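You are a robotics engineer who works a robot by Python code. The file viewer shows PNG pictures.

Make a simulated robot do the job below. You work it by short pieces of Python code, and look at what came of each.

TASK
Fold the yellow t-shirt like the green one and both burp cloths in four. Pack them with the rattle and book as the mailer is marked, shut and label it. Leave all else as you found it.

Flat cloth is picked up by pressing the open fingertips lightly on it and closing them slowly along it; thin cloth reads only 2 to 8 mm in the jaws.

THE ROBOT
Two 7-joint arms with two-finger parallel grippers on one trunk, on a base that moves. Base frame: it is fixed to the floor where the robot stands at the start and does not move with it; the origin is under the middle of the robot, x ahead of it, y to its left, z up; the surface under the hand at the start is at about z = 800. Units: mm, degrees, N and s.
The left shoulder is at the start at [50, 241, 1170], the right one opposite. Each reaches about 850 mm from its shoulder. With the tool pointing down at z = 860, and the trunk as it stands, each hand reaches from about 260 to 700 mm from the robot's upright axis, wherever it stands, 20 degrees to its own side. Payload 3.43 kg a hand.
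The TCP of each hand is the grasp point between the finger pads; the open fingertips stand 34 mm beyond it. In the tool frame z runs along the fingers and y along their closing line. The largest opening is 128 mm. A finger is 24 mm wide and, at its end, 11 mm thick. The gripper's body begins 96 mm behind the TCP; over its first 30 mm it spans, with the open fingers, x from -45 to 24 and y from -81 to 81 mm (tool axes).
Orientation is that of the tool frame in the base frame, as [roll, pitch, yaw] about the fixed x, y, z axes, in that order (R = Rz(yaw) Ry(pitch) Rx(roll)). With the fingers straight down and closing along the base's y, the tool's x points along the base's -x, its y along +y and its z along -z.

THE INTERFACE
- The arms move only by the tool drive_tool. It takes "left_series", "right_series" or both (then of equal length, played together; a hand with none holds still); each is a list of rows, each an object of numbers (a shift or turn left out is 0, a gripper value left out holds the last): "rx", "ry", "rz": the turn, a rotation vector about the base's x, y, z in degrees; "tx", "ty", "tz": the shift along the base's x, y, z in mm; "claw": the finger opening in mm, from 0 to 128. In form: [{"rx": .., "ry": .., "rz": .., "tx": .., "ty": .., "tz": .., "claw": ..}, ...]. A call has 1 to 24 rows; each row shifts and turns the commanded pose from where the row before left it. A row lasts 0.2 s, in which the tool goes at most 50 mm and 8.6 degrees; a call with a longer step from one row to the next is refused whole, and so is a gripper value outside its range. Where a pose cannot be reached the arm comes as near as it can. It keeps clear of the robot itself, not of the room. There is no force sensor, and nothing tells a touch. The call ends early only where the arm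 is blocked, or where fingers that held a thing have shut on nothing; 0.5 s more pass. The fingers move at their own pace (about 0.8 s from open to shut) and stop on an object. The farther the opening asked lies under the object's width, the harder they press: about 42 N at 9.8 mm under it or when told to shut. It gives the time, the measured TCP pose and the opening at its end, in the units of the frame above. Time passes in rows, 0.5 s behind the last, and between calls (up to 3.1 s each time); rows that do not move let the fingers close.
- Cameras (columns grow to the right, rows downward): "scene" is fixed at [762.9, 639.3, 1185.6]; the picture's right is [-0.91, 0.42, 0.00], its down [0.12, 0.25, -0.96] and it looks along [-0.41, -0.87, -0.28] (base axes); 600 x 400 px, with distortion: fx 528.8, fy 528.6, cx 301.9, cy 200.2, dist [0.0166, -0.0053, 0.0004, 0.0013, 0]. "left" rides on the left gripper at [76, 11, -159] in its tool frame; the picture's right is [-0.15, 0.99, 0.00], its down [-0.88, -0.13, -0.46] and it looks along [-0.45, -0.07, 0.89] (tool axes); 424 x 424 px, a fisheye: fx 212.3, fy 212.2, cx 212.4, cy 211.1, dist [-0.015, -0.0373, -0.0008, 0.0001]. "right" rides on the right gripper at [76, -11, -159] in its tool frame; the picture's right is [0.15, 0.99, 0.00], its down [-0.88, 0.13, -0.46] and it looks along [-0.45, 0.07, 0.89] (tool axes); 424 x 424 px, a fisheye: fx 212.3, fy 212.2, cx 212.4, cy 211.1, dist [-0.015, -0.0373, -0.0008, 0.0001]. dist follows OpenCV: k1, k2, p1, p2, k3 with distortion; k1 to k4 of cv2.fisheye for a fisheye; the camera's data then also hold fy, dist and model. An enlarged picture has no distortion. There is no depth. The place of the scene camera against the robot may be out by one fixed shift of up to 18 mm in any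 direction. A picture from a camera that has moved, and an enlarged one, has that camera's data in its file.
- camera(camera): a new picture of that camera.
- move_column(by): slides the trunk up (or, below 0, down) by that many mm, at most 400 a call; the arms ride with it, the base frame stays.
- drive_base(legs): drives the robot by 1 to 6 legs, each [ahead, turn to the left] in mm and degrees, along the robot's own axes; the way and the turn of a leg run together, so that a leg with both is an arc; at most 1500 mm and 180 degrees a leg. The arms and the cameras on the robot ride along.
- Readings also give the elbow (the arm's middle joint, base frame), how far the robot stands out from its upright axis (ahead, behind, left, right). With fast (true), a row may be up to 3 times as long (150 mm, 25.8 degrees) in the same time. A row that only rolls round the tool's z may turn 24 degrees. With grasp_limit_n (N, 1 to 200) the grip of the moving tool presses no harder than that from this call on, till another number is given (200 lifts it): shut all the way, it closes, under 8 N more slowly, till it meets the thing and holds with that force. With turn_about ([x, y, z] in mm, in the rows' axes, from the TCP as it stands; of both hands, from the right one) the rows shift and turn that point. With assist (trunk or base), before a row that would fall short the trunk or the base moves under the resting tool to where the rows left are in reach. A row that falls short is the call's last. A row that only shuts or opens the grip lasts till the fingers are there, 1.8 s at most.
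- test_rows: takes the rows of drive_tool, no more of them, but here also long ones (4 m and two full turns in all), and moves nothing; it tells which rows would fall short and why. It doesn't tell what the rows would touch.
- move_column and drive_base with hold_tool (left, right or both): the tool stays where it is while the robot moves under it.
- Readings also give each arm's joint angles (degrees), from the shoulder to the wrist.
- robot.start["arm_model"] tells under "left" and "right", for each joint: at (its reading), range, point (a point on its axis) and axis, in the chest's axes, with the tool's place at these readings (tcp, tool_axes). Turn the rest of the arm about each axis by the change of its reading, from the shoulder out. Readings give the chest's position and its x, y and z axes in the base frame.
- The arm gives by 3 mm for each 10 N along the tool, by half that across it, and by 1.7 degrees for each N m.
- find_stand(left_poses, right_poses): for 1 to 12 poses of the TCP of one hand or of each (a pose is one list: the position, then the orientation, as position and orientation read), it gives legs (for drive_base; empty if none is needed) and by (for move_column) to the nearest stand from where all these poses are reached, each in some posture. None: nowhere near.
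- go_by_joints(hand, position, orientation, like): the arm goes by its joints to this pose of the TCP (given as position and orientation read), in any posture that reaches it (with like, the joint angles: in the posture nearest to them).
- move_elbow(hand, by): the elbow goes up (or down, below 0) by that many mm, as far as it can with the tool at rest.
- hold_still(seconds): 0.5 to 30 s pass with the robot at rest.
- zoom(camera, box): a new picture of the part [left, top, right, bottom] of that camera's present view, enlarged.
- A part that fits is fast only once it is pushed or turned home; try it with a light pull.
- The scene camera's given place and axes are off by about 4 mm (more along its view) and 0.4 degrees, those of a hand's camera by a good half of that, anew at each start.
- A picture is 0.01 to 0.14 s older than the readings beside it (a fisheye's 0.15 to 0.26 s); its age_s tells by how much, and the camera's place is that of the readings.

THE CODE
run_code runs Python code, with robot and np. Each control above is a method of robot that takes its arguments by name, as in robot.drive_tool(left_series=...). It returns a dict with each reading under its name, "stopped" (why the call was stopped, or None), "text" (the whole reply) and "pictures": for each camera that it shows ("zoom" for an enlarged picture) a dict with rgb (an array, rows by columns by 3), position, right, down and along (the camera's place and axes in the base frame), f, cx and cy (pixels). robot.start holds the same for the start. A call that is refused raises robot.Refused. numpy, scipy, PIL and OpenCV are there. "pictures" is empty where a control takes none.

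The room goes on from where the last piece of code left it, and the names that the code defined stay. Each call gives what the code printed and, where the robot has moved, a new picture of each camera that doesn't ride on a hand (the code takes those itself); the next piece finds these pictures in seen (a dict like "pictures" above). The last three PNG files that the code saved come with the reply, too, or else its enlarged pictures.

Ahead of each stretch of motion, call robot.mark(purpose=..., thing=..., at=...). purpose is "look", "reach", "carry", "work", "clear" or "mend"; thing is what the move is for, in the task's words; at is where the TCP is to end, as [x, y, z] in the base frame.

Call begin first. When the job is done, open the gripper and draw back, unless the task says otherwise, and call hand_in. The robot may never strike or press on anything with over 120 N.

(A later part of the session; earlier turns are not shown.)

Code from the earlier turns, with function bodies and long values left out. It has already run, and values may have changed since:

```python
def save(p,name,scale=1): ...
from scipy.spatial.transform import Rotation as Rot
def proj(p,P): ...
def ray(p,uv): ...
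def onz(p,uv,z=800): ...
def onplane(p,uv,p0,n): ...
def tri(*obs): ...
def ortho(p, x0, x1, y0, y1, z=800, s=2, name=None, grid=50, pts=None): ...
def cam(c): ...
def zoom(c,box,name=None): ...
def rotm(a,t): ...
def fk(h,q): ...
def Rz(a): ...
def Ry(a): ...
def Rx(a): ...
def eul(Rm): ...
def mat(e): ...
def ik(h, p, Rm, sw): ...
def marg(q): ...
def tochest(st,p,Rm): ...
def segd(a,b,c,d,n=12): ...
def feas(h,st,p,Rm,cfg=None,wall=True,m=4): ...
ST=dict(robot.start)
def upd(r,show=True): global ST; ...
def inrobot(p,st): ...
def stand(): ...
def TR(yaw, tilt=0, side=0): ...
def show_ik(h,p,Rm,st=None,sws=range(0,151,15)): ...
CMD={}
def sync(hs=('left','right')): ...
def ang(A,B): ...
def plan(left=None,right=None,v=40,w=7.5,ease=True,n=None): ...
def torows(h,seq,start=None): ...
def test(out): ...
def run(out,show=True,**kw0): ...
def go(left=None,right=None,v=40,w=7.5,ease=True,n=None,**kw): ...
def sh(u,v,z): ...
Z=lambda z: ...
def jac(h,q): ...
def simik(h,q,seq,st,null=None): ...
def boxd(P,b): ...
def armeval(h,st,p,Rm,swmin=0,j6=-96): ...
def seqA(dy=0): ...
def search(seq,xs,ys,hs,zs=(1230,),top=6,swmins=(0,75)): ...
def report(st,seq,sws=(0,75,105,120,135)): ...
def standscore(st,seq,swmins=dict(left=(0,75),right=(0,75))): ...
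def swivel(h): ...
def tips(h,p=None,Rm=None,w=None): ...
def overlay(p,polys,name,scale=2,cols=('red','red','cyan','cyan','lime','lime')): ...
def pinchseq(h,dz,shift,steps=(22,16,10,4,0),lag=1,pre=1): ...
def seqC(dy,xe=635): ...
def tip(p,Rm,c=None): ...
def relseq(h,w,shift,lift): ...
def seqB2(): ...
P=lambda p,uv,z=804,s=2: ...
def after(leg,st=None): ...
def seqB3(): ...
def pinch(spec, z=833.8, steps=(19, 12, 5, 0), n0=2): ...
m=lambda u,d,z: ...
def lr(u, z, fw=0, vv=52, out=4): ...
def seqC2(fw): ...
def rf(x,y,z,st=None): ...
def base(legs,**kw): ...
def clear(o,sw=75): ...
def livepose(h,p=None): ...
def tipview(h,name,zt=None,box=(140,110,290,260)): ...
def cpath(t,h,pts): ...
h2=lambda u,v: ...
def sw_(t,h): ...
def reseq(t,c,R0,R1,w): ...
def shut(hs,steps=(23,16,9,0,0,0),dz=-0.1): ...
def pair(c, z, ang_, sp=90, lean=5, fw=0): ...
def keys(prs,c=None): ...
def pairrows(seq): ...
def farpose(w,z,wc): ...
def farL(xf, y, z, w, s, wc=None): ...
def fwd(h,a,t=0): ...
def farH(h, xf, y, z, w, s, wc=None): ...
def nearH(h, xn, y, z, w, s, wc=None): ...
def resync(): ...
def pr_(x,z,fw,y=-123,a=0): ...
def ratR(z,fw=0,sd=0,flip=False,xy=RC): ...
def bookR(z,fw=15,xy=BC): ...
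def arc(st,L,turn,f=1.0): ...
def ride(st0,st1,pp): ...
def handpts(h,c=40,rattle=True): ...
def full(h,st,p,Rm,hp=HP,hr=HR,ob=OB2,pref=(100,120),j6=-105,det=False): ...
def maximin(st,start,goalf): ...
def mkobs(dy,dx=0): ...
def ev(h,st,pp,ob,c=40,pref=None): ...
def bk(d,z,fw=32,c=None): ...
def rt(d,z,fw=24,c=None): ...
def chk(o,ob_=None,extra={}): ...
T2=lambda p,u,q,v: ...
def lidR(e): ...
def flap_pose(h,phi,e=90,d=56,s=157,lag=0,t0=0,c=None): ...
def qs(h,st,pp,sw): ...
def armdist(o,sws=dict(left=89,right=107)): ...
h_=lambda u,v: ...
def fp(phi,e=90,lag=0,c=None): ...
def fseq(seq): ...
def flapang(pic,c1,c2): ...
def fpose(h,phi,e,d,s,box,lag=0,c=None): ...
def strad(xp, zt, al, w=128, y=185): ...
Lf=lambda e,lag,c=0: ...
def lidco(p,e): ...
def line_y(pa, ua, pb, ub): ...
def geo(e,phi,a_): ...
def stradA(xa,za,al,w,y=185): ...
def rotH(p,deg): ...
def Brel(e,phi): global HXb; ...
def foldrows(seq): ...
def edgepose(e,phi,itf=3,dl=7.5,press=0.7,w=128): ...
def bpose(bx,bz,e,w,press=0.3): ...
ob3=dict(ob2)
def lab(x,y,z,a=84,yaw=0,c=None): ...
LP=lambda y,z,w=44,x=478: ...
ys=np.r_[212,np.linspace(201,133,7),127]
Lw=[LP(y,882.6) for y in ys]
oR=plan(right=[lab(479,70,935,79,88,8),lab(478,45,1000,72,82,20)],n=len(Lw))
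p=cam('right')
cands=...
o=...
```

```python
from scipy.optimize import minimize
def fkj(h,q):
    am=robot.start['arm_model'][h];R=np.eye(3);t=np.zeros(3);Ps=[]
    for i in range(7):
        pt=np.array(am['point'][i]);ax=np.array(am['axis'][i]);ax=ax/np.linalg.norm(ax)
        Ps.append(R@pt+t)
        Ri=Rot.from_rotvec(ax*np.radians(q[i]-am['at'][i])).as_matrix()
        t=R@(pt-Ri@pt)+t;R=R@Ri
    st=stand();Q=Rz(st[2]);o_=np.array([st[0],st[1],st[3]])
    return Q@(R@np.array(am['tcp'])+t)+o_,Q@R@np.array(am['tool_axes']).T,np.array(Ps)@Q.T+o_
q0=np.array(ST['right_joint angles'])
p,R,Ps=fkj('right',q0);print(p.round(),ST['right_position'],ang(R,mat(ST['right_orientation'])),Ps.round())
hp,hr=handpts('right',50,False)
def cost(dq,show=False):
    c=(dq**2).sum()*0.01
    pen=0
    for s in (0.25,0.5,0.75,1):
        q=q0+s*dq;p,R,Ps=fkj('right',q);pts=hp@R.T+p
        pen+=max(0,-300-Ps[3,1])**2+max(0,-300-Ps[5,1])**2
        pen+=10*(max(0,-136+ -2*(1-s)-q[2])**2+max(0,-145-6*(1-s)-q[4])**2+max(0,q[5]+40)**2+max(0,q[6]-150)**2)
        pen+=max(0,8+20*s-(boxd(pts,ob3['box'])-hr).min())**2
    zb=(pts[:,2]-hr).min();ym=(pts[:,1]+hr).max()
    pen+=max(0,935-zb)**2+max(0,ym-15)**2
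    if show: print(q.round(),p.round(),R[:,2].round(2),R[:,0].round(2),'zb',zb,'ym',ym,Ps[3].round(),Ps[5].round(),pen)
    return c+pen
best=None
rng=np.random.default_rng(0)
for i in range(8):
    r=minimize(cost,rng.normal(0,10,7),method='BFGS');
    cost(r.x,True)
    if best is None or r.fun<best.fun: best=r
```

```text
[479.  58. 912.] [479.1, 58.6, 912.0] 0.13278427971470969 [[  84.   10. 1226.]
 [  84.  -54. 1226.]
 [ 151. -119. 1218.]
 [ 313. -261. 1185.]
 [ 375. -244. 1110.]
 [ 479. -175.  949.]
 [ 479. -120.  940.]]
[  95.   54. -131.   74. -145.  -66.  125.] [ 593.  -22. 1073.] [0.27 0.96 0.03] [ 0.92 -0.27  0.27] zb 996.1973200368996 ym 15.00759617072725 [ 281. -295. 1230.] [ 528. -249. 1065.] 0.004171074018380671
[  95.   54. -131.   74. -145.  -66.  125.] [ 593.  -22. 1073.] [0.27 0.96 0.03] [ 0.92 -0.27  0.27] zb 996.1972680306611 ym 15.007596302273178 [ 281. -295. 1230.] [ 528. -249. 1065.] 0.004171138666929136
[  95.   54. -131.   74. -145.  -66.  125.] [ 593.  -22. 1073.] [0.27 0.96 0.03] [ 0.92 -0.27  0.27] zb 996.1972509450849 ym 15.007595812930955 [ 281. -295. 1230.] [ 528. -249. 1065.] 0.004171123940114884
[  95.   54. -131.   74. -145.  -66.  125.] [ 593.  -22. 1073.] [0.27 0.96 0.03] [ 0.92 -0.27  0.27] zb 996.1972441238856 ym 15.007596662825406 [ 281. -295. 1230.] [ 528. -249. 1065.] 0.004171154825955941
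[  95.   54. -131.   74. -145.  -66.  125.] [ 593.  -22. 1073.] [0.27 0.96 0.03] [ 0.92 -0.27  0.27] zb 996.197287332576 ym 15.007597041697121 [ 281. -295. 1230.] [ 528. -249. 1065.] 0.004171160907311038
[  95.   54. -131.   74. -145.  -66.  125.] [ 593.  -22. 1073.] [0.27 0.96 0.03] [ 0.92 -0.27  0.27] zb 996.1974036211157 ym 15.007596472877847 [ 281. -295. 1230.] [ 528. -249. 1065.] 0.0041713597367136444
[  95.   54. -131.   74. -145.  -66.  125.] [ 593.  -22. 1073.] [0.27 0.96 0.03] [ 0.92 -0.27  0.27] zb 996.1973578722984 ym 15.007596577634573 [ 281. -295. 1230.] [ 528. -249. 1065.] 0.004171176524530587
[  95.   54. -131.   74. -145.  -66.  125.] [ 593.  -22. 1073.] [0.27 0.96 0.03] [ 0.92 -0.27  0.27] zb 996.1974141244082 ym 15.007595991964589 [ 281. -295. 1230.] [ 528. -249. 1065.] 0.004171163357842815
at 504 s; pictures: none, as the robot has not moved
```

```python
def cost(dq,show=False):
    c=(dq**2).sum()*0.01
    pen=0
    for s in (0.25,0.5,0.75,1):
        q=q0+s*dq;p,R,Ps=fkj('right',q);pts=hp@R.T+p
        pen+=max(0,-292-Ps[3,1])**2+max(0,-300-Ps[5,1])**2
        pen+=10*(max(0,-134+ -4*(1-s)-q[2])**2+max(0,-143-8*(1-s)-q[4])**2+max(0,q[5]+40)**2+max(0,q[6]-150)**2)
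        pen+=max(0,8+20*s-(boxd(pts,ob3['box'])-hr).min())**2
    zb=(pts[:,2]-hr).min();ym=(pts[:,1]+hr).max()
    pen+=max(0,935-zb)**2+max(0,ym-35)**2
    if show: print(q.round(),p.round(),R[:,2].round(2),R[:,0].round(2),'zb',zb,'ym',ym,Ps[3].round(),Ps[5].round(),pen)
    return c+pen
r=minimize(cost,np.zeros(7)+1,method='BFGS');cost(r.x,True);dq=r.x
RP=[(lambda p,R,_:(p,R,c))(*fkj('right',q0+s*dq)) for s,c in((0.3,14),(0.65,35),(1,60))]
o=plan(left=[LP(212,882.6),LP(170,882.6),LP(127,882.6)],right=RP,v=22,w=6)
test(o);chk(o,ob3);armdist(o,dict(left=89,right=125))
for l_,r_ in zip(o['left'],o['right']): print(l_[0].round(1),r_[0].round(),round(r_[2]))
z=zoom('scene',[290,290,430,370]);save(z,'z.png')
```

```text
[  95.   52. -131.   75. -143.  -66.  125.] [ 5.890e+02 -1.000e+00  1.077e+03] [0.25 0.97 0.06] [ 0.94 -0.25  0.25] zb 996.0003902359839 ym 35.01346566795559 [ 288. -289. 1229.] [ 531. -229. 1062.] 0.00408912905286128
11 rows: every row is in reach
left [(-7, 'box', 0), (-7, 'box', 0), (-6, 'box', 0), (-6, 'box', 0), (-6, 'box', 0), (-6, 'box', 0), (-6, 'box', 0), (-6, 'box', 0), (-6, 'box', 0), (-6, 'box', 0), (-6, 'box', 0)]
right [(4, 'box', 2), (17, 'box', 2), (31, 'box', 2), (45, 'box', 2), (53, 'rwall', 27), (54, 'rwall', 27), (48, 'rwall', 27), (47, 'rwall', 27), (46, 'rwall', 27), (41, 'rwall', 27), (40, 'rwall', 27)]
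between arms [108, 106, 100, 96, 88, 80, 78, 81, 89, 88, 88]
[478.  216.8 916.1] [486.  56. 919.] 9
[478.  215.6 916.4] [500.  51. 934.] 11
[478.  213.3 916.6] [513.  46. 949.] 13
[478.  209.3 916.6] [525.  41. 965.] 17
[478.  198.3 916.6] [537.  35. 981.] 23
[478.  183.6 916.6] [548.  29. 998.] 29
[478.  169.7 916.6] [ 558.   23. 1015.] 35
[478.  157.5 916.6] [ 568.   16. 1032.] 42
[478.  145.4 916.6] [ 577.   10. 1050.] 49
[478.  133.1 916.6] [ 585.    2. 1068.] 56
[478.  127.  916.6] [ 5.890e+02 -1.000e+00  1.077e+03] 60
at 504 s; pictures: scene, z.png
```

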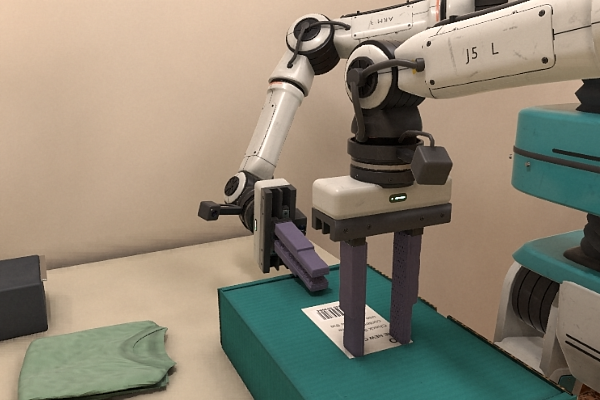

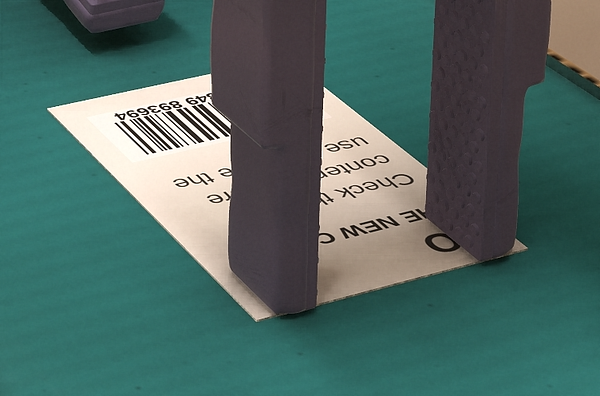

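```python
robot.mark(purpose='work',thing='label: smooth it down on the mailer lid',at=[478,127,917])
r=run(o)
print(ST['right_joint angles'],ST['right_elbow'])
p=cam('left'); p=cam('left'); save(p,'l.png',2)
p=cam('scene'); save(p,'s.png',2)
```

```text
stopped: None t 506.7
L [477.5, 128.6, 918.9] [179.7, -0.1, 90.4] w 44.5 E [393.0, 412.0, 1207.0] q [87, 0, -100, 78, 89, -80, -12]
R [588.3, -1.2, 1078.2] [-86.2, -14.3, -15.2] w 59.8 E [287.0, -291.0, 1227.0] q [94, 53, -129, 76, -144, -66, 125]
base [32.2, 186.4, 0.0] chest [33.4, 186.9, 1226.2] out [600.0, 280.0, 290.0, 550.0]
left meas-cmd [-0.5  1.6  2.3] 0.5
right meas-cmd [-0.6 -0.1  1.4] 0.1
[93.9, 52.7, -129.3, 75.8, -144.0, -65.8, 125.4] [287.0, -291.0, 1227.0]
at 507 s; pictures: scene, l.png, s.png
```

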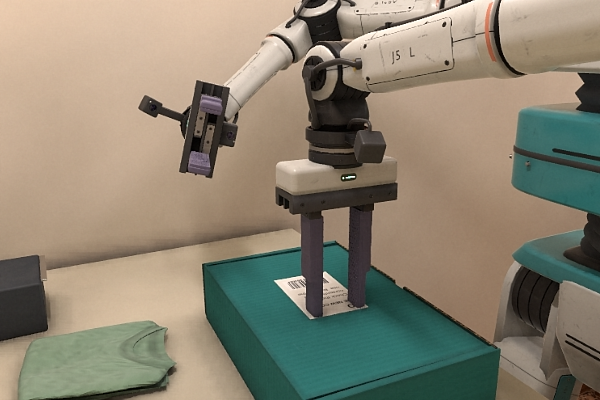

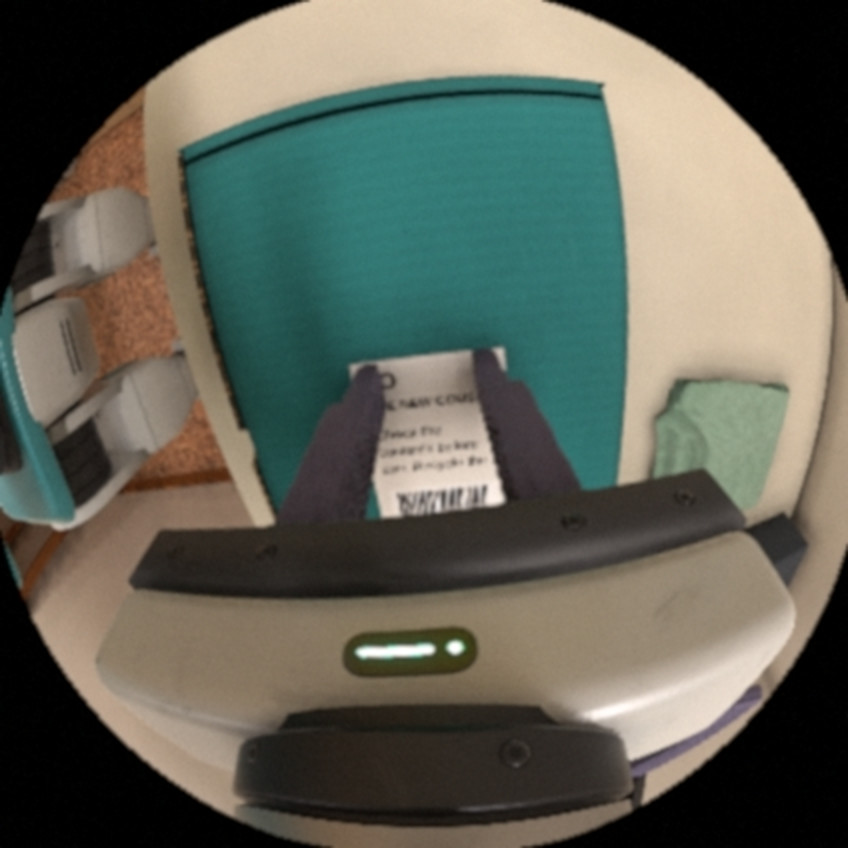

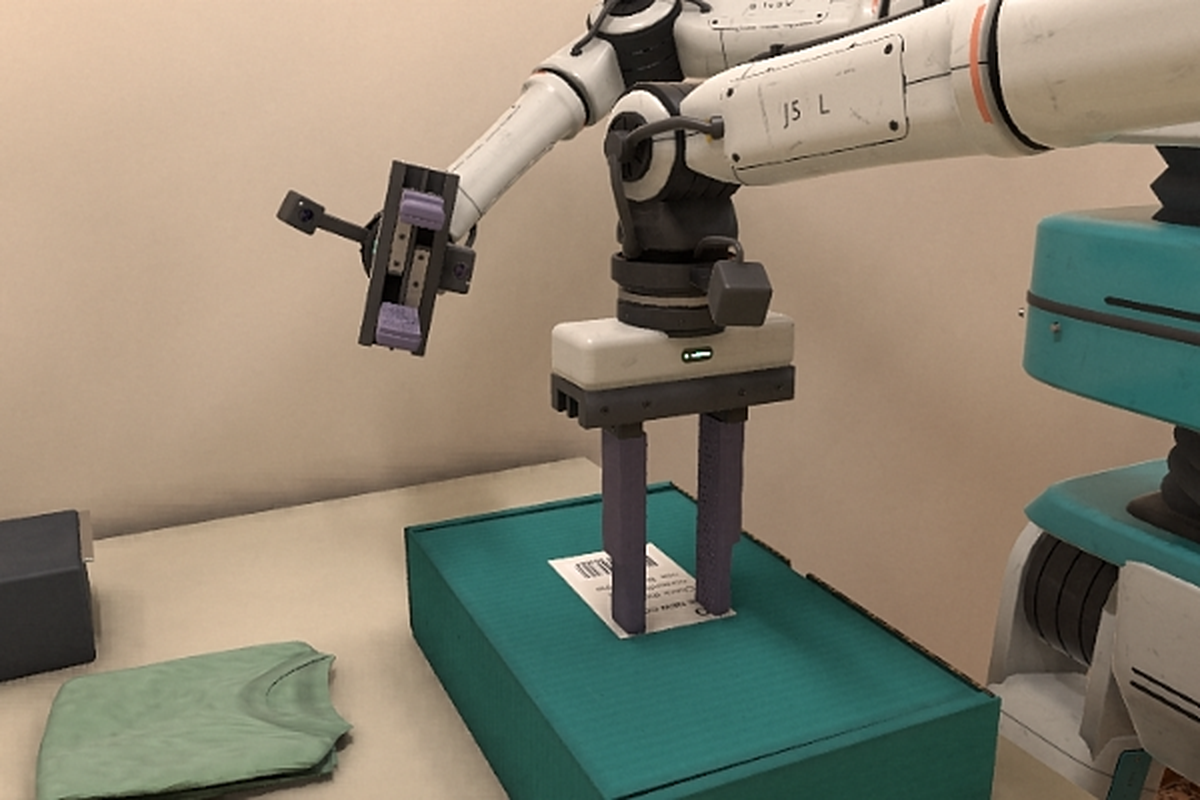

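```python
s=cam('scene')
for n,uv in dict(l1=(549,560),l2=(652,543),l3=(736,613),l4=(621,638),b_far_right=(405,528),b_near_right=(671,482),b_near_left=(1000,698)).items():
    print(n,np.round(P(s,uv,884.7),1))
l=cam('left')
for n,uv in dict(l3=(349,365),l4=(505,347),b_near_left=(181,151),b_far_left=(604,85)).items():
    print('L',n,np.round(P(l,uv,884.7),1))
z=zoom('scene',[255,255,395,335]);save(z,'z.png',1.5)
q0=np.array(ST['right_joint angles'])
hl,hlr=handpts('left',50,False)
LPTS=[];LR=[]
for y in (-20,10,40,70,100):
    pp=LP(y,883);e=armeval('left',stand(),pp[0],pp[1],89,-112)
    LPTS+= [hl@pp[1].T+pp[0],e['pts'][7:]];LR+=[hlr,np.r_[72,60,[55]*5]]
    print(y,e['q'].round(),e['E'].round())
LPTS=np.vstack(LPTS);LR=np.concatenate(LR)
hp,hr=handpts('right',60,False)
def cost(dq,show=False):
    c=(dq**2).sum()*0.01;pen=0
    for s_ in (0.5,1):
        q=q0+s_*dq;p,R,Ps=fkj('right',q);pts=hp@R.T+p
        pen+=max(0,-296-Ps[3,1])**2+max(0,-300-Ps[5,1])**2
        pen+=10*(max(0,-134-q[2])**2+max(0,-146-q[4])**2+max(0,q[5]+28)**2+max(0,q[6]-150)**2+max(0,35-q[3])**2)
    A=np.vstack([pts,Ps[3]+(Ps[5]-Ps[3])*np.linspace(0,1,7)[:,None]]);Ar=np.r_[hr,72,60,[55]*5]
    d=(np.linalg.norm(A[:,None]-LPTS[None],axis=-1)-Ar[:,None]-LR[None]).min()
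    zb=(pts[:,2]-hr).min();xm=(pts[:,0]+hr).max()
    pen+=max(0,960-zb)**2+max(0,55-d)**2+max(0,xm-850)**2
    if show: print(q.round(),p.round(),R[:,2].round(2),R[:,0].round(2),'zb',round(zb),'d',round(d),Ps[3].round(),Ps[5].round(),round(pen,2))
    return c+pen
cost(np.zeros(7),True)
r=minimize(cost,np.zeros(7)+1,method='BFGS');cost(r.x,True);dq=r.x
```

```text
l1 [520.3  29.7 884.7]
l2 [444.4  33.9 884.7]
l3 [446.3 147.6 884.7]
l4 [522.7 146.  884.7]
b_far_right [594.1 -65.3 884.7]
b_near_right [374.4 -67.5 884.7]
b_near_left [371.8 284.8 884.7]
L l3 [443.4 142.4 884.7]
L l4 [519.4 140.9 884.7]
L b_near_left [375.9 274.7 884.7]
L b_far_left [586.9 275.3 884.7]
Traceback (most recent call last):
  File "code273", line 13, in <module>
    LPTS+= [hl@pp[1].T+pp[0],e['pts'][7:]];LR+=[hlr,np.r_[72,60,[55]*5]]
                             ~^^^^^^^
TypeError: 'NoneType' object is not subscriptable
at 507 s; pictures: z.png
```

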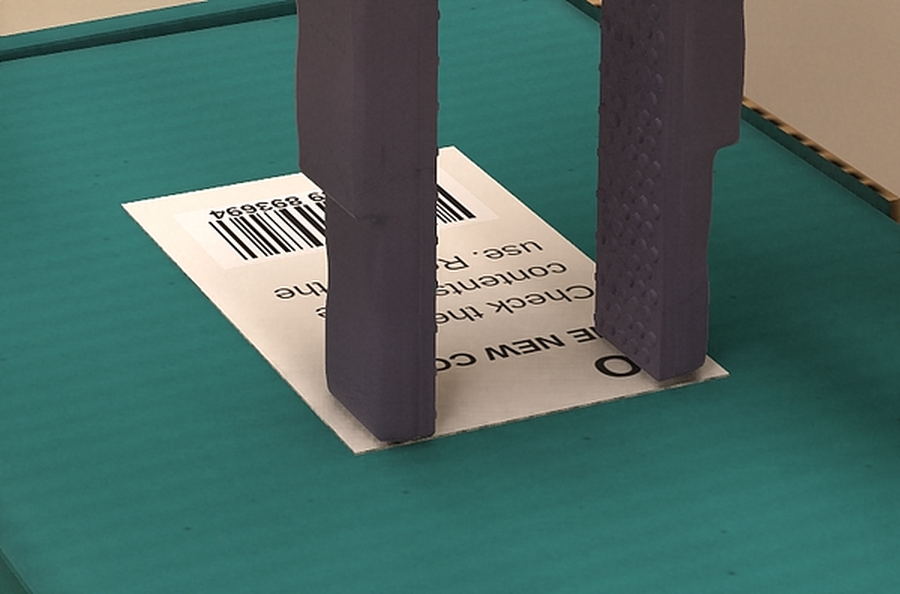

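```python
for y in (-20,0,20,40,70,100,130):
    pp=LP(y,883);e=armeval('left',stand(),pp[0],pp[1],80,-112)
    print(y,None if e is None else (e['q'].round(),e['E'].round()), qs('left',stand(),pp,89))
test(plan(left=[LP(100,892),LP(40,892),LP(-20,892)]))
```

```text
-20 None [81, -35, -96, 27, 87, -83, -28]
0 None [82, -28, -95, 39, 87, -84, -23]
20 None [82, -22, -95, 48, 86, -84, -19]
40 None [83, -17, -95, 55, 86, -84, -17]
70 (array([ 78., -11., -88.,  64.,  77., -89., -16.]), array([ 377.,  353., 1164.])) [83, -11, -95, 64, 85, -84, -15]
100 (array([ 78.,  -5., -87.,  71.,  77., -89., -15.]), array([ 383.,  385., 1161.])) [83, -5, -94, 71, 84, -84, -14]
130 (array([ 77.,   1., -87.,  77.,  77., -90., -14.]), array([ 385.,  416., 1159.])) [83, 1, -94, 77, 84, -84, -13]
5 rows: left hand would fall short: row 4, 5 (row 4: the arm would meet the robot's body; short by 37.0 mm and 0.0 degrees; no clear posture reaches the last pose from here; it does with the tool turned by [-15.0, 0.0, 0.0] degrees about the base axes; with assist the robot looks for a place from which the rows are in reach)
at 507 s; pictures: scene
```

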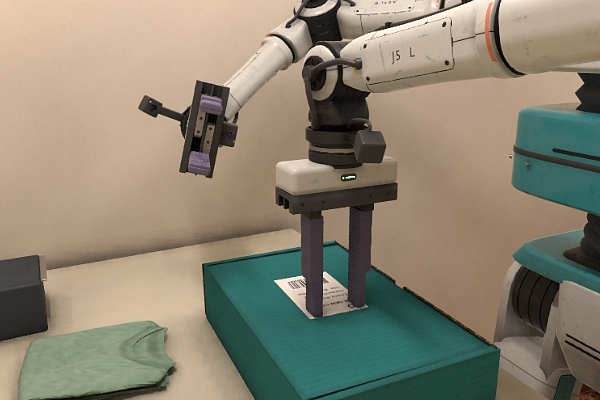

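```python
LPTS=[];LR=[]
for y in (42,70,100):
    pp=LP(y,883,x=481);LPTS+= [hl@pp[1].T+pp[0],np.array([[481,y,1153],[450,y+90,1170]])];LR+=[hlr,np.r_[55,55]]
LPTS=np.vstack(LPTS);LR=np.concatenate(LR)
cost(np.zeros(7),True)
r=minimize(cost,np.zeros(7)+1,method='BFGS');cost(r.x,True);dq=r.x
def stroke(y0,y1,z=882.7,x=481,w0=44):
    d=y1-y0
    return [LP(y0+0.05*d,889,w0,x),LP(y0+0.45*d,893,2,x),LP(y0+0.85*d,892,2,x),LP(y1,887,2,x),LP(y1,z,2,x),LP(y1,z,2,x),LP(y1,z,50,x)]
L1=stroke(127,102)
Rr=[(lambda p,R,_:(p,R,60))(*fkj('right',q0+s_*dq)) for s_ in (0.1,0.3,0.55,0.8,0.95,1)]
# keep the commanded pose continuous
off=CMD['right'][0]-fkj('right',q0)[0]
Rr=[(p+off,R,c) for p,R,c in Rr];Rr.append(Rr[-1])
o1={'left':L1,'right':Rr}
test(o1)
o_all={'left':L1+stroke(102,72,w0=50)+stroke(72,42,w0=50)}
test(o_all)
```

```text
[  94.   53. -129.   76. -144.  -66.  125.] [ 5.880e+02 -1.000e+00  1.078e+03] [0.25 0.97 0.07] [ 0.94 -0.25  0.25] zb 996.9890265093866 ym 35.21124102090369 [ 286. -290. 1227.] [ 530. -229. 1062.] 10.044622768912435
[  94.   53. -129.   76. -143.  -66.  125.] [ 590.   -2. 1081.] [0.26 0.96 0.08] [ 0.93 -0.27  0.24] zb 998.3945975259603 ym 34.66242508520032 [ 286. -290. 1227.] [ 530. -229. 1062.] 9.980182703065555e-06
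7 rows: every row is in reach
21 rows: every row is in reach
at 507 s; pictures: scene
```

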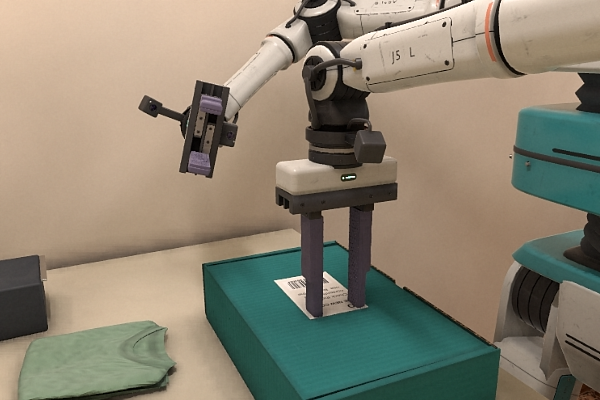

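```python
hp,hr=handpts('right',60,False)
# left gripper body as a box (at y=42)
LB=([481-83,42-47,1008],[481+83,130,1062])
def cost(dq,show=False):
    c=(dq**2).sum()*0.01;pen=0
    for s_ in (0.5,1):
        q=q0+s_*dq;p,R,Ps=fkj('right',q);pts=hp@R.T+p
        pen+=max(0,-296-Ps[3,1])**2+max(0,-300-Ps[5,1])**2
        pen+=10*(max(0,-134-q[2])**2+max(0,-146-q[4])**2+max(0,q[5]+28)**2+max(0,q[6]-150)**2+max(0,35-q[3])**2)
    A=np.vstack([pts,Ps[3]+(Ps[5]-Ps[3])*np.linspace(0,1,7)[:,None]]);Ar=np.r_[hr,72,60,[55]*5]
    d=min((np.linalg.norm(A[:,None]-LPTS[None],axis=-1)-Ar[:,None]-LR[None]).min(),(boxd(A,LB)-Ar).min())
    zb=(pts[:,2]-hr).min();xm=(pts[:,0]+hr).max()
    pen+=max(0,960-zb)**2+max(0,55-d)**2+max(0,xm-850)**2
    if show: print(q.round(),p.round(),R[:,2].round(2),R[:,0].round(2),'zb',round(zb),'d',round(d),Ps[3].round(),Ps[5].round(),round(pen,2))
    return c+pen
cost(np.zeros(7),True)
r=minimize(cost,np.zeros(7)+1,method='BFGS');cost(r.x,True);dq=r.x
Rr=[(lambda p,R,_:(p,R,60))(*fkj('right',q0+s_*dq)) for s_ in (0.1,0.3,0.55,0.8,0.95,1)]
off=CMD['right'][0]-fkj('right',q0)[0]
Rr=[(p+off,R,c) for p,R,c in Rr];Rr.append(Rr[-1])
o1={'left':L1,'right':Rr}
test(o1)
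for a in torows('left',L1)[0]: print({k:round(v,2) for k,v in a.items()})
```

```text
[  94.   53. -129.   76. -144.  -66.  125.] [ 5.880e+02 -1.000e+00  1.078e+03] [0.25 0.97 0.07] [ 0.94 -0.25  0.25] zb 997 d 20 [ 286. -290. 1227.] [ 530. -229. 1062.] 1233.28
[  95.   54. -129.   73. -143.  -64.  125.] [ 614.  -34. 1091.] [0.34 0.94 0.06] [ 0.89 -0.34  0.29] zb 1012 d 55 [ 279. -296. 1231.] [ 534. -255. 1077.] 0.0
7 rows: every row is in reach
{'tx': 3.0, 'ty': -1.25, 'tz': 6.4, 'rx': 0.0, 'ry': 0.0, 'rz': 0.0}
{'tx': 0.0, 'ty': -10.0, 'tz': 4.0, 'rx': 0.0, 'ry': 0.0, 'rz': 0.0, 'claw': 2.0}
{'tx': 0.0, 'ty': -10.0, 'tz': -1.0, 'rx': 0.0, 'ry': 0.0, 'rz': 0.0}
{'tx': 0.0, 'ty': -3.75, 'tz': -5.0, 'rx': 0.0, 'ry': 0.0, 'rz': 0.0}
{'tx': 0.0, 'ty': 0.0, 'tz': -4.3, 'rx': 0.0, 'ry': 0.0, 'rz': 0.0}
{'tx': 0.0, 'ty': 0.0, 'tz': 0.0, 'rx': 0.0, 'ry': 0.0, 'rz': 0.0}
{'tx': 0.0, 'ty': 0.0, 'tz': 0.0, 'rx': 0.0, 'ry': 0.0, 'rz': 0.0, 'claw': 50.0}
at 507 s; pictures: scene
```

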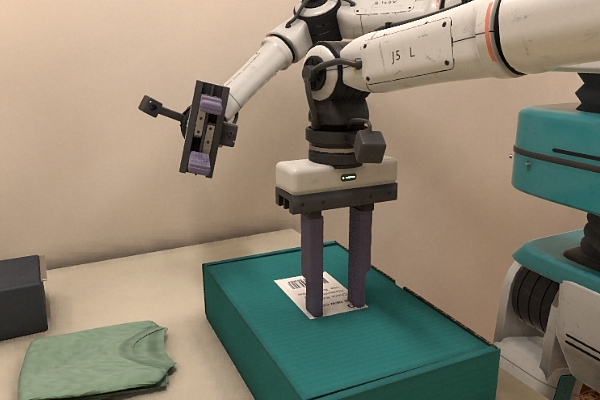

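```python
o1['left'][0]=LP(126.5,889,44,478.3)
robot.mark(purpose='work',thing='label: press and smooth it from the middle outward',at=[481,102,917])
r=run(o1)
z=zoom('scene',[255,255,395,335]);save(z,'z.png',1.5)
p=cam('left'); p=cam('left'); save(p,'l.png',2)
```

```text
stopped: None t 508.8
L [478.5, 101.1, 918.7] [179.7, 0.1, 89.8] w 49.3 E [390.0, 385.0, 1203.0] q [86, -4, -99, 72, 89, -81, -14]
R [614.7, -33.6, 1090.6] [-86.5, -17.0, -20.9] w 59.8 E [280.0, -296.0, 1230.0] q [95, 54, -129, 73, -143, -64, 125]
base [32.2, 186.4, 0.0] chest [33.4, 186.5, 1226.2] out [610.0, 280.0, 300.0, 550.0]
left meas-cmd [-2.5 -0.9  2. ] 0.4
right meas-cmd [-0.5  0.2  0.6] 0.1
at 509 s; pictures: scene, z.png, l.png
```

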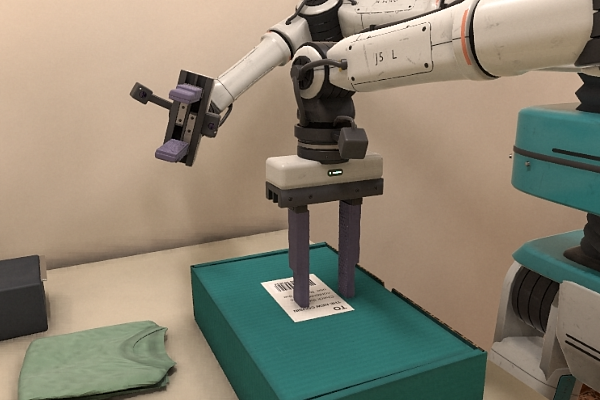

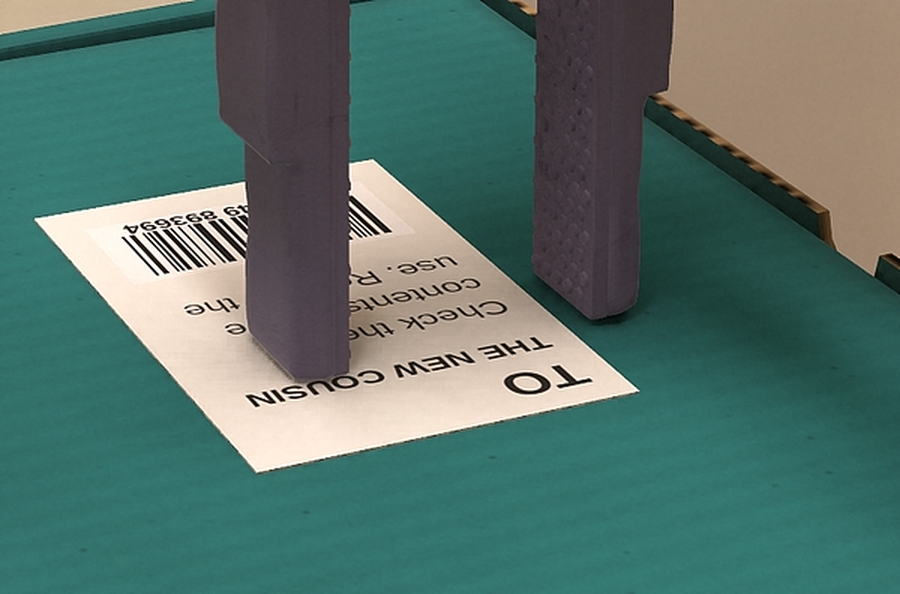

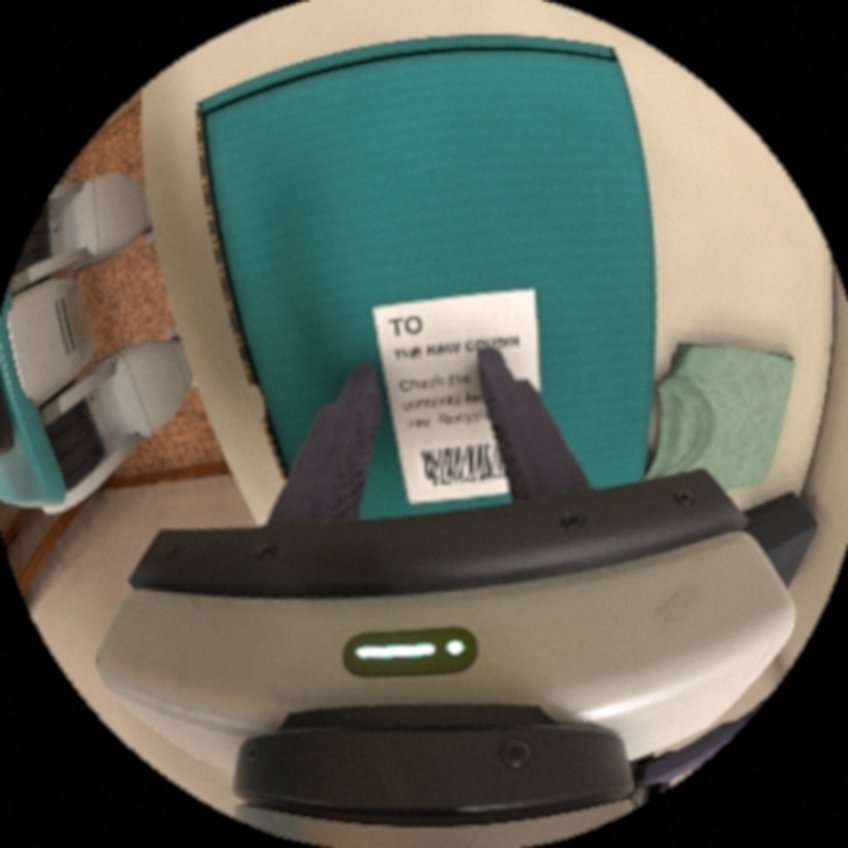

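```python
l=p
for n,uv in dict(l3=(373,308),l4=(535,290),l2=(409,503),b_near_left=(198,104),b_far_left=(615,48)).items():
    print('L',n,np.round(P(l,uv,884.7),1))
for n,uv in dict(l1=(35,218),l2=(373,159),l3=(638,392),l4=(256,472)).items():
    print('Z',n,np.round(P(z,np.array(uv)/1.5*2,884.7),1))
s=cam('scene');save(s,'s.png',2)
```

```text
L l3 [461.4 140.9 884.7]
L l4 [537.1 139.2 884.7]
L l2 [459.3  28.3 884.7]
L b_near_left [390.9 272.8 884.7]
L b_far_left [603.3 274.9 884.7]
Z l1 [540.4  30.3 884.7]
Z l2 [463.9  33.2 884.7]
Z l3 [465.6 148.5 884.7]
Z l4 [542.1 145.7 884.7]
at 509 s; pictures: s.png
```

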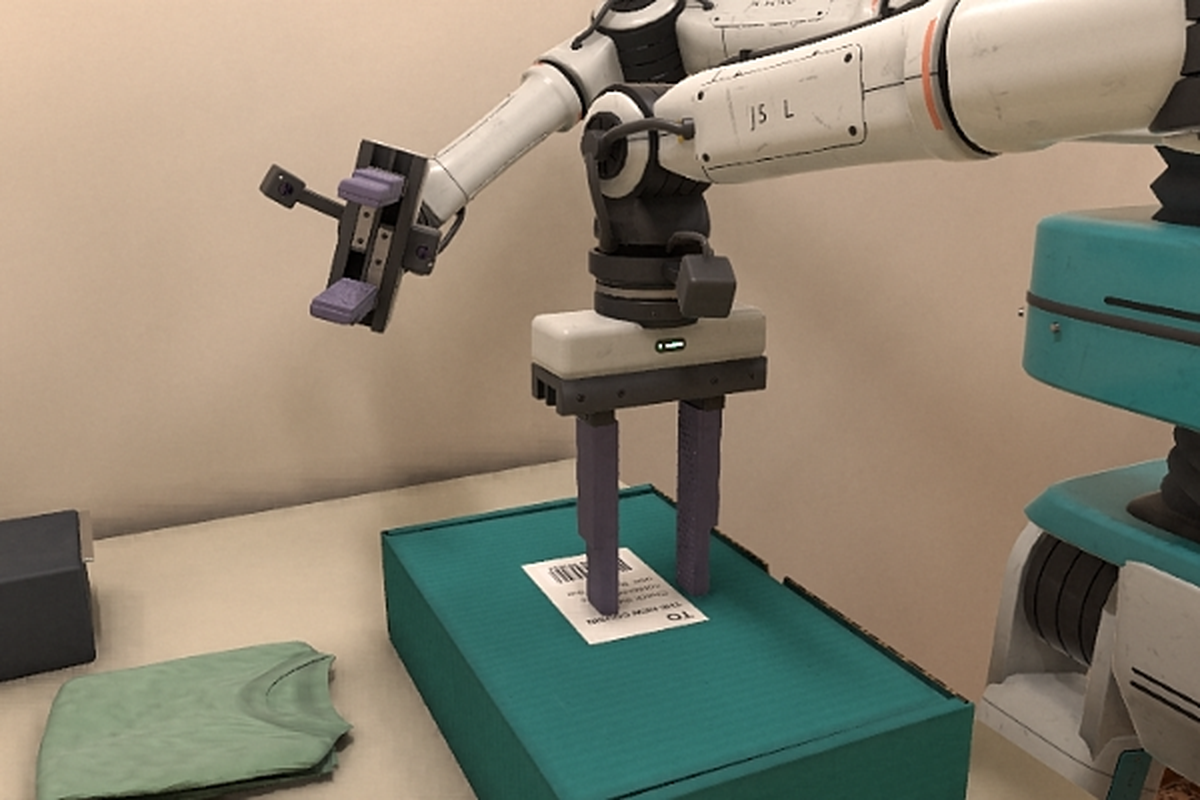

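```python
x=498
Ls=[LP(101.5,889,50,481.5),LP(88,894,36,490),LP(75,891,30,497),LP(73,885,30,x),LP(73,882,30,x),LP(73,882,30,x),
    LP(72.5,889,30,x),LP(58,894,44,x),LP(44,891,44,x-1),LP(42,885,44,x-1),LP(42,882,44,x-1),LP(42,882,44,x-1)]
o={'left':Ls}
LB2=([497-83,42-47,1008],[497+83,130,1062]);pts=hp@CMD['right'][1].T+CMD['right'][0];print((boxd(pts,LB2)-hr).min())
if test(o):
    robot.mark(purpose='work',thing='label: press its middle and barcode end down',at=[497,42,916])
    r=run(o)
    z=zoom('scene',[240,255,380,335]);save(z,'z.png',1.5)
    p=cam('left'); p=cam('left'); save(p,'l.png',2)
```

```text
42.08652771547854
12 rows: left hand would fall short: row 10 (row 10: the arm would meet the robot's body; short by 6.0 mm and 0.0 degrees; the last pose is in reach with the trunk moved by -50.0 mm; with assist the robot looks for a place from which the rows are in reach)
at 509 s; pictures: scene
```

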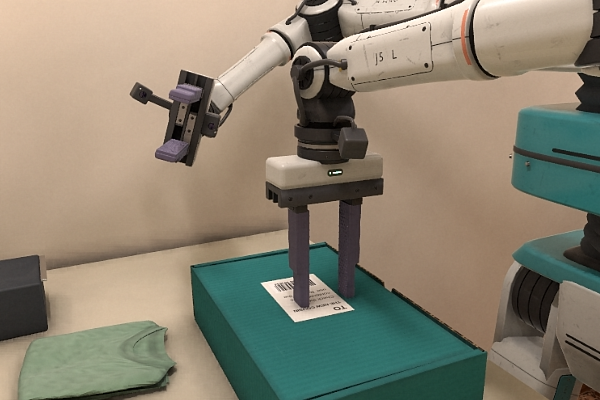

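```python
ok=False
for ye in (46,48,51):
    Ls=[LP(101.5,889,50,481.5),LP(89,894,36,490),LP(77,891,30,497),LP(75,885,30,x),LP(75,882,30,x),LP(75,882,30,x),
    LP(74.5,889,30,x),LP(61,894,44,x),LP(ye+2,891,44,x-2),LP(ye,885,44,x-2),LP(ye,882,44,x-2),LP(ye,882,44,x-2)]
    o={'left':Ls}
    if test(o): ok=True;break
if ok:
    robot.mark(purpose='work',thing='label: press its middle and barcode end down',at=[496,ye,916])
    r=run(o)
    z=zoom('scene',[240,255,380,335]);save(z,'z.png',1.5)
    p=cam('left'); p=cam('left'); save(p,'l.png',2)
```

```text
12 rows: every row is in reach
stopped: None t 511.5
L [495.4, 46.1, 918.9] [179.7, 0.0, 89.9] w 43.5 E [372.0, 317.0, 1198.0] q [85, -18, -99, 52, 90, -82, -21]
R [614.6, -33.4, 1090.8] [-86.5, -17.0, -20.9] w 59.8 E [280.0, -296.0, 1230.0] q [95, 54, -129, 73, -143, -64, 125]
base [32.2, 186.4, 0.0] chest [33.4, 186.8, 1225.8] out [610.0, 280.0, 300.0, 550.0]
left meas-cmd [-0.6  0.1  2.9] 0.3
at 512 s; pictures: scene, z.png, l.png
```

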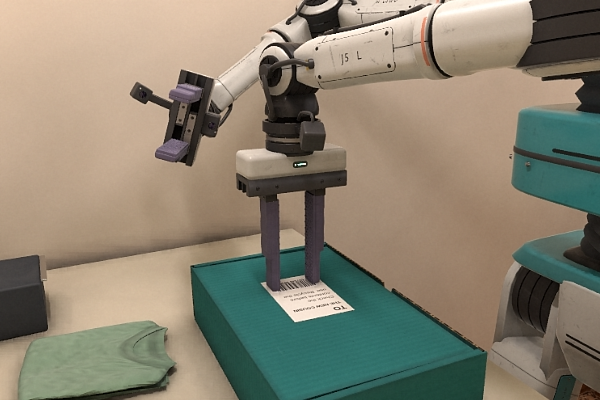

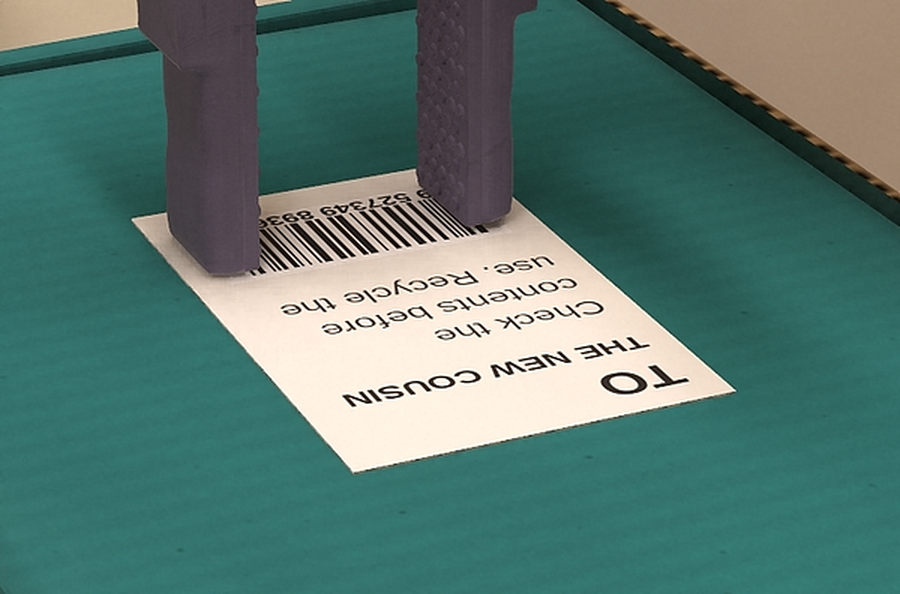

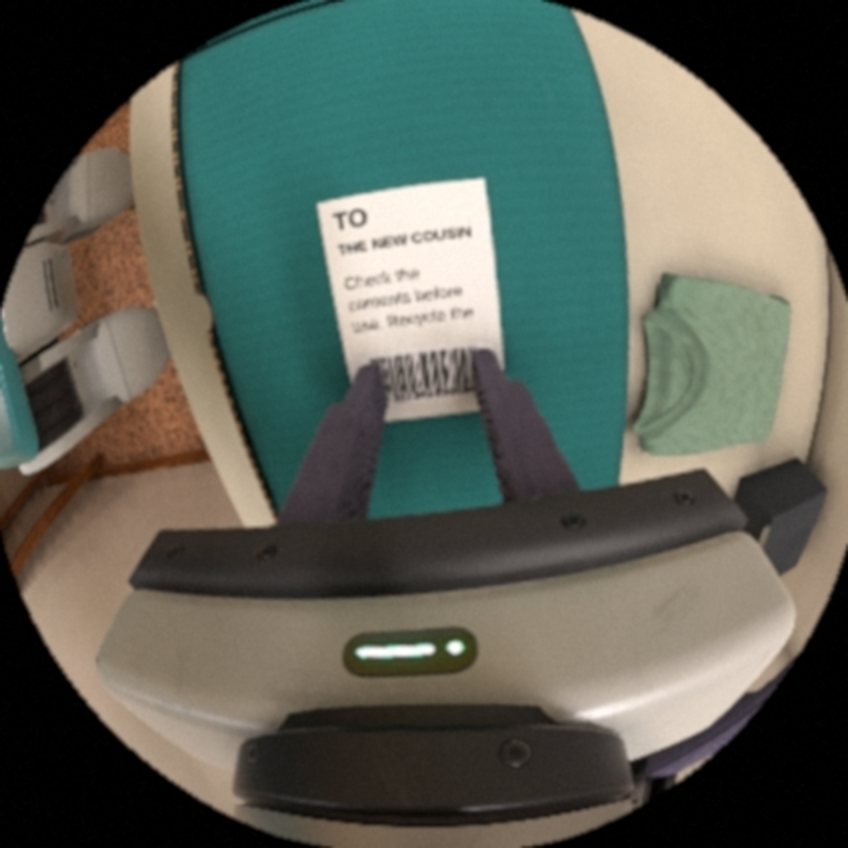

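```python
o=plan(left=[LP(49,891,44,496),LP(120,905,70,497),LP(191,893,70,497),LP(195,882.3,70,497)],v=[12,40,40,9])
o['left'].append(o['left'][-1])
for l_ in o['left']: print((l_[0]-[0,0,34]).round(1),round(l_[2]))
if test(o):
    robot.mark(purpose='reach',thing='mailer',at=[497,195,916])
    r=run(o)
    print(ST['left_position'])
    o=plan(left=[LP(54,882.3,70,463)],v=22)
    if test(o) and ST['left_position'][2]-CMD['left'][0][2]>1.2:
        robot.mark(purpose='carry',thing='mailer: slide it back to its first place',at=[463,54,916])
        r=run(o)
    s=cam('scene');save(s,'s.png',2)
    p=cam('left'); p=cam('left'); save(p,'l.png',2)
```

```text
[496.   47.2 887.7] 44
[496.3  64.7 897.4] 53
[497.  109.8 904.6] 67
[497.  153.6 902.2] 70
[497.  189.4 894.2] 70
[497.  194.4 886.5] 70
[497.  195.  882.3] 70
[497.  195.  882.3] 70
8 rows: every row is in reach
stopped: None t 513.2
L [496.1, 195.1, 918.7] [179.8, 0.3, 89.9] w 69.4 E [390.0, 473.0, 1207.0] q [87, 12, -99, 84, 88, -80, -17]
R [614.6, -33.5, 1090.8] [-86.5, -17.0, -20.9] w 59.8 E [280.0, -297.0, 1229.0] q [95, 54, -129, 73, -143, -64, 125]
base [32.2, 186.4, 0.0] chest [33.3, 186.7, 1224.5] out [610.0, 280.0, 350.0, 550.0]
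left meas-cmd [-0.9  0.1  2.4] 0.4
[496.1, 195.1, 918.7]
8 rows: every row is in reach
stopped: None t 515.2
L [463.6, 56.0, 918.4] [179.5, -0.1, 90.2] w 69.8 E [380.0, 341.0, 1198.0] q [85, -13, -98, 65, 88, -82, -12]
R [614.9, -33.1, 1090.6] [-86.5, -17.0, -20.9] w 59.8 E [280.0, -296.0, 1230.0] q [95, 54, -129, 73, -143, -64, 125]
base [32.2, 186.4, 0.1] chest [33.6, 187.0, 1226.3] out [610.0, 280.0, 300.0, 550.0]
left meas-cmd [0.6 2.  2.1] 0.5
at 515 s; pictures: scene, s.png, l.png
```

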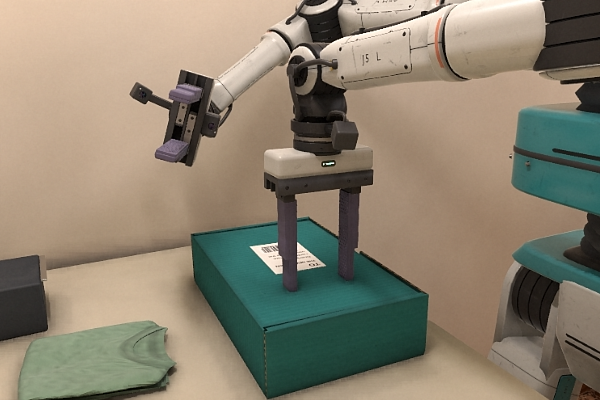

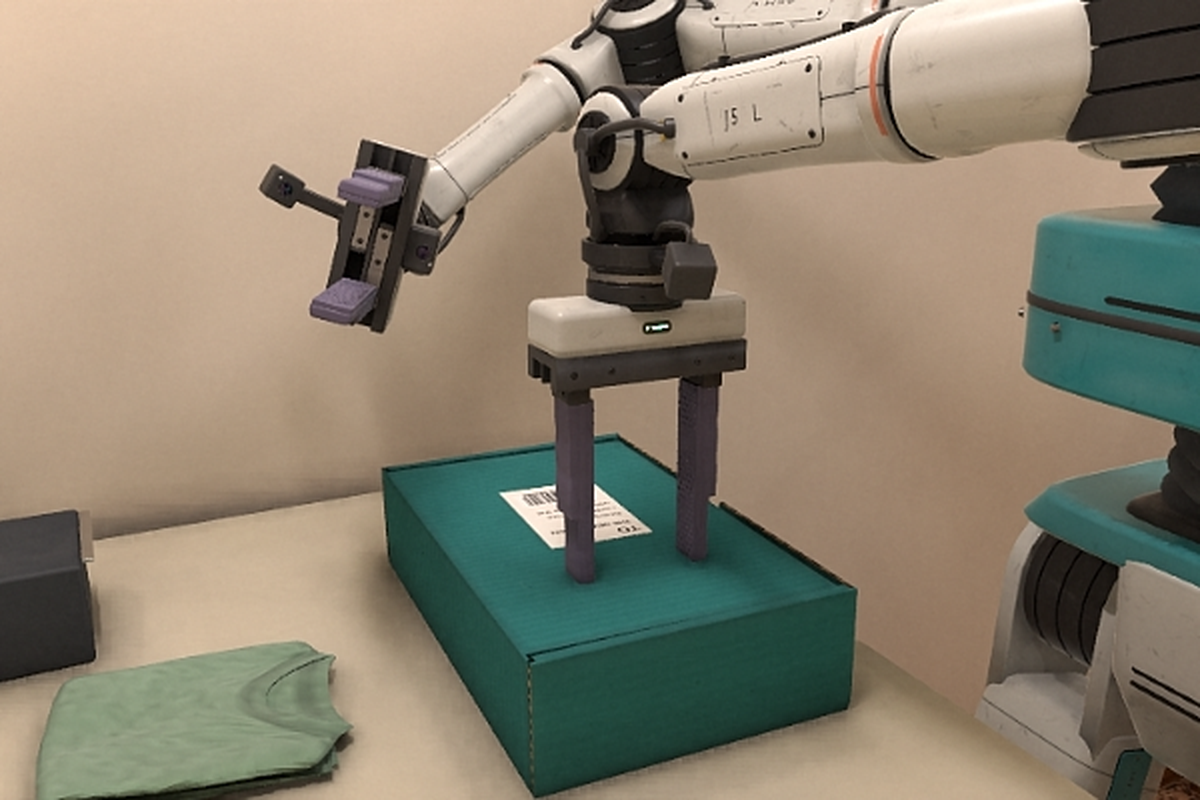

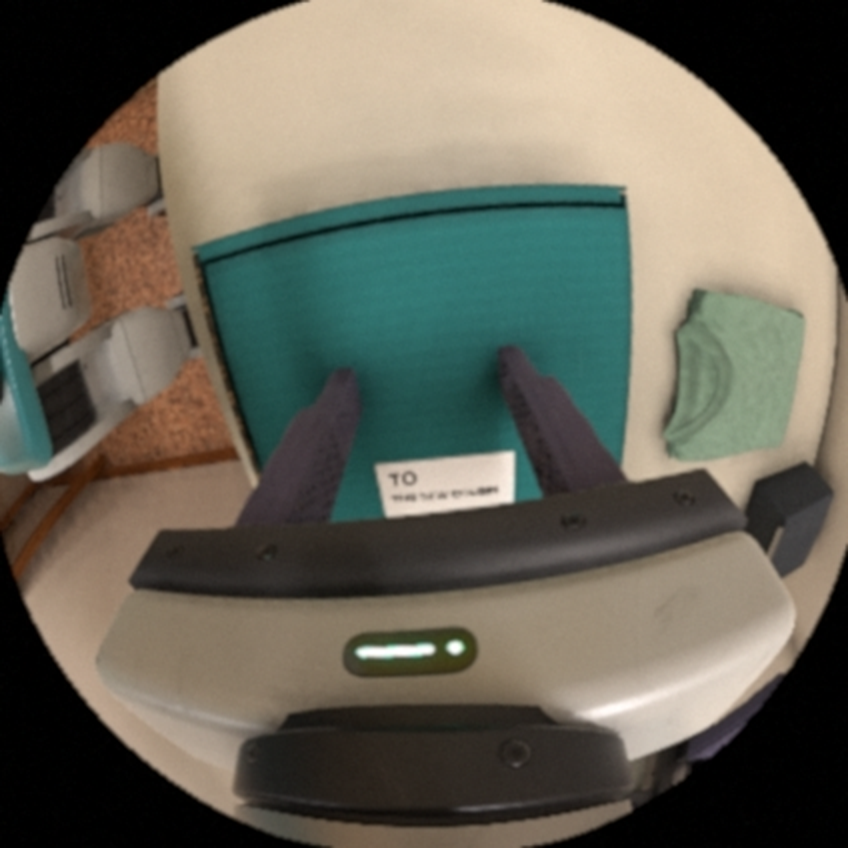

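```python
for n,uv in dict(b_near_left=(195,247),b_far_left=(626,187)).items(): print('L',n,np.round(P(p,uv,884.7),1))
for n,uv in dict(fr=(382,468),nr=(618,433),nl=(857,588),fl=(530,661)).items(): print('S',n,np.round(P(s,uv,884.7),1))
o=plan(left=[LP(56,900,70,463),LP(150,965,90,450),LP(280,1000,100,430)],v=[20,45,45])
if test(o):
    robot.mark(purpose='clear',thing='mailer',at=[430,280,1034])
    r=run(o)
s=cam('scene');save(s,'s.png',2)
z=zoom('scene',[170,200,450,400]);save(z,'z.png',2)
p=cam('left'); p=cam('left'); save(p,'l.png',2)
```

```text
L b_near_left [363.5 146.3 884.7]
L b_far_left [574.6 144.4 884.7]
S fr [ 578.6 -199.5  884.7]
S nr [ 357.2 -202.2  884.7]
S nl [358.7 150.8 884.7]
S fl [579.6 148.  884.7]
8 rows: every row is in reach
stopped: None t 517.3
L [429.2, 280.4, 1034.1] [179.9, 0.3, 89.9] w 98.6 E [355.0, 573.0, 1265.0] q [98, 31, -91, 111, 98, -90, -11]
R [615.2, -33.7, 1090.1] [-86.5, -17.0, -20.9] w 59.8 E [280.0, -296.0, 1230.0] q [95, 54, -129, 73, -143, -64, 125]
base [32.2, 186.4, 0.0] chest [34.0, 186.4, 1226.0] out [610.0, 280.0, 440.0, 550.0]
left meas-cmd [-0.8  0.4  0.1] 0.3
at 517 s; pictures: scene, s.png, z.png, l.png
```

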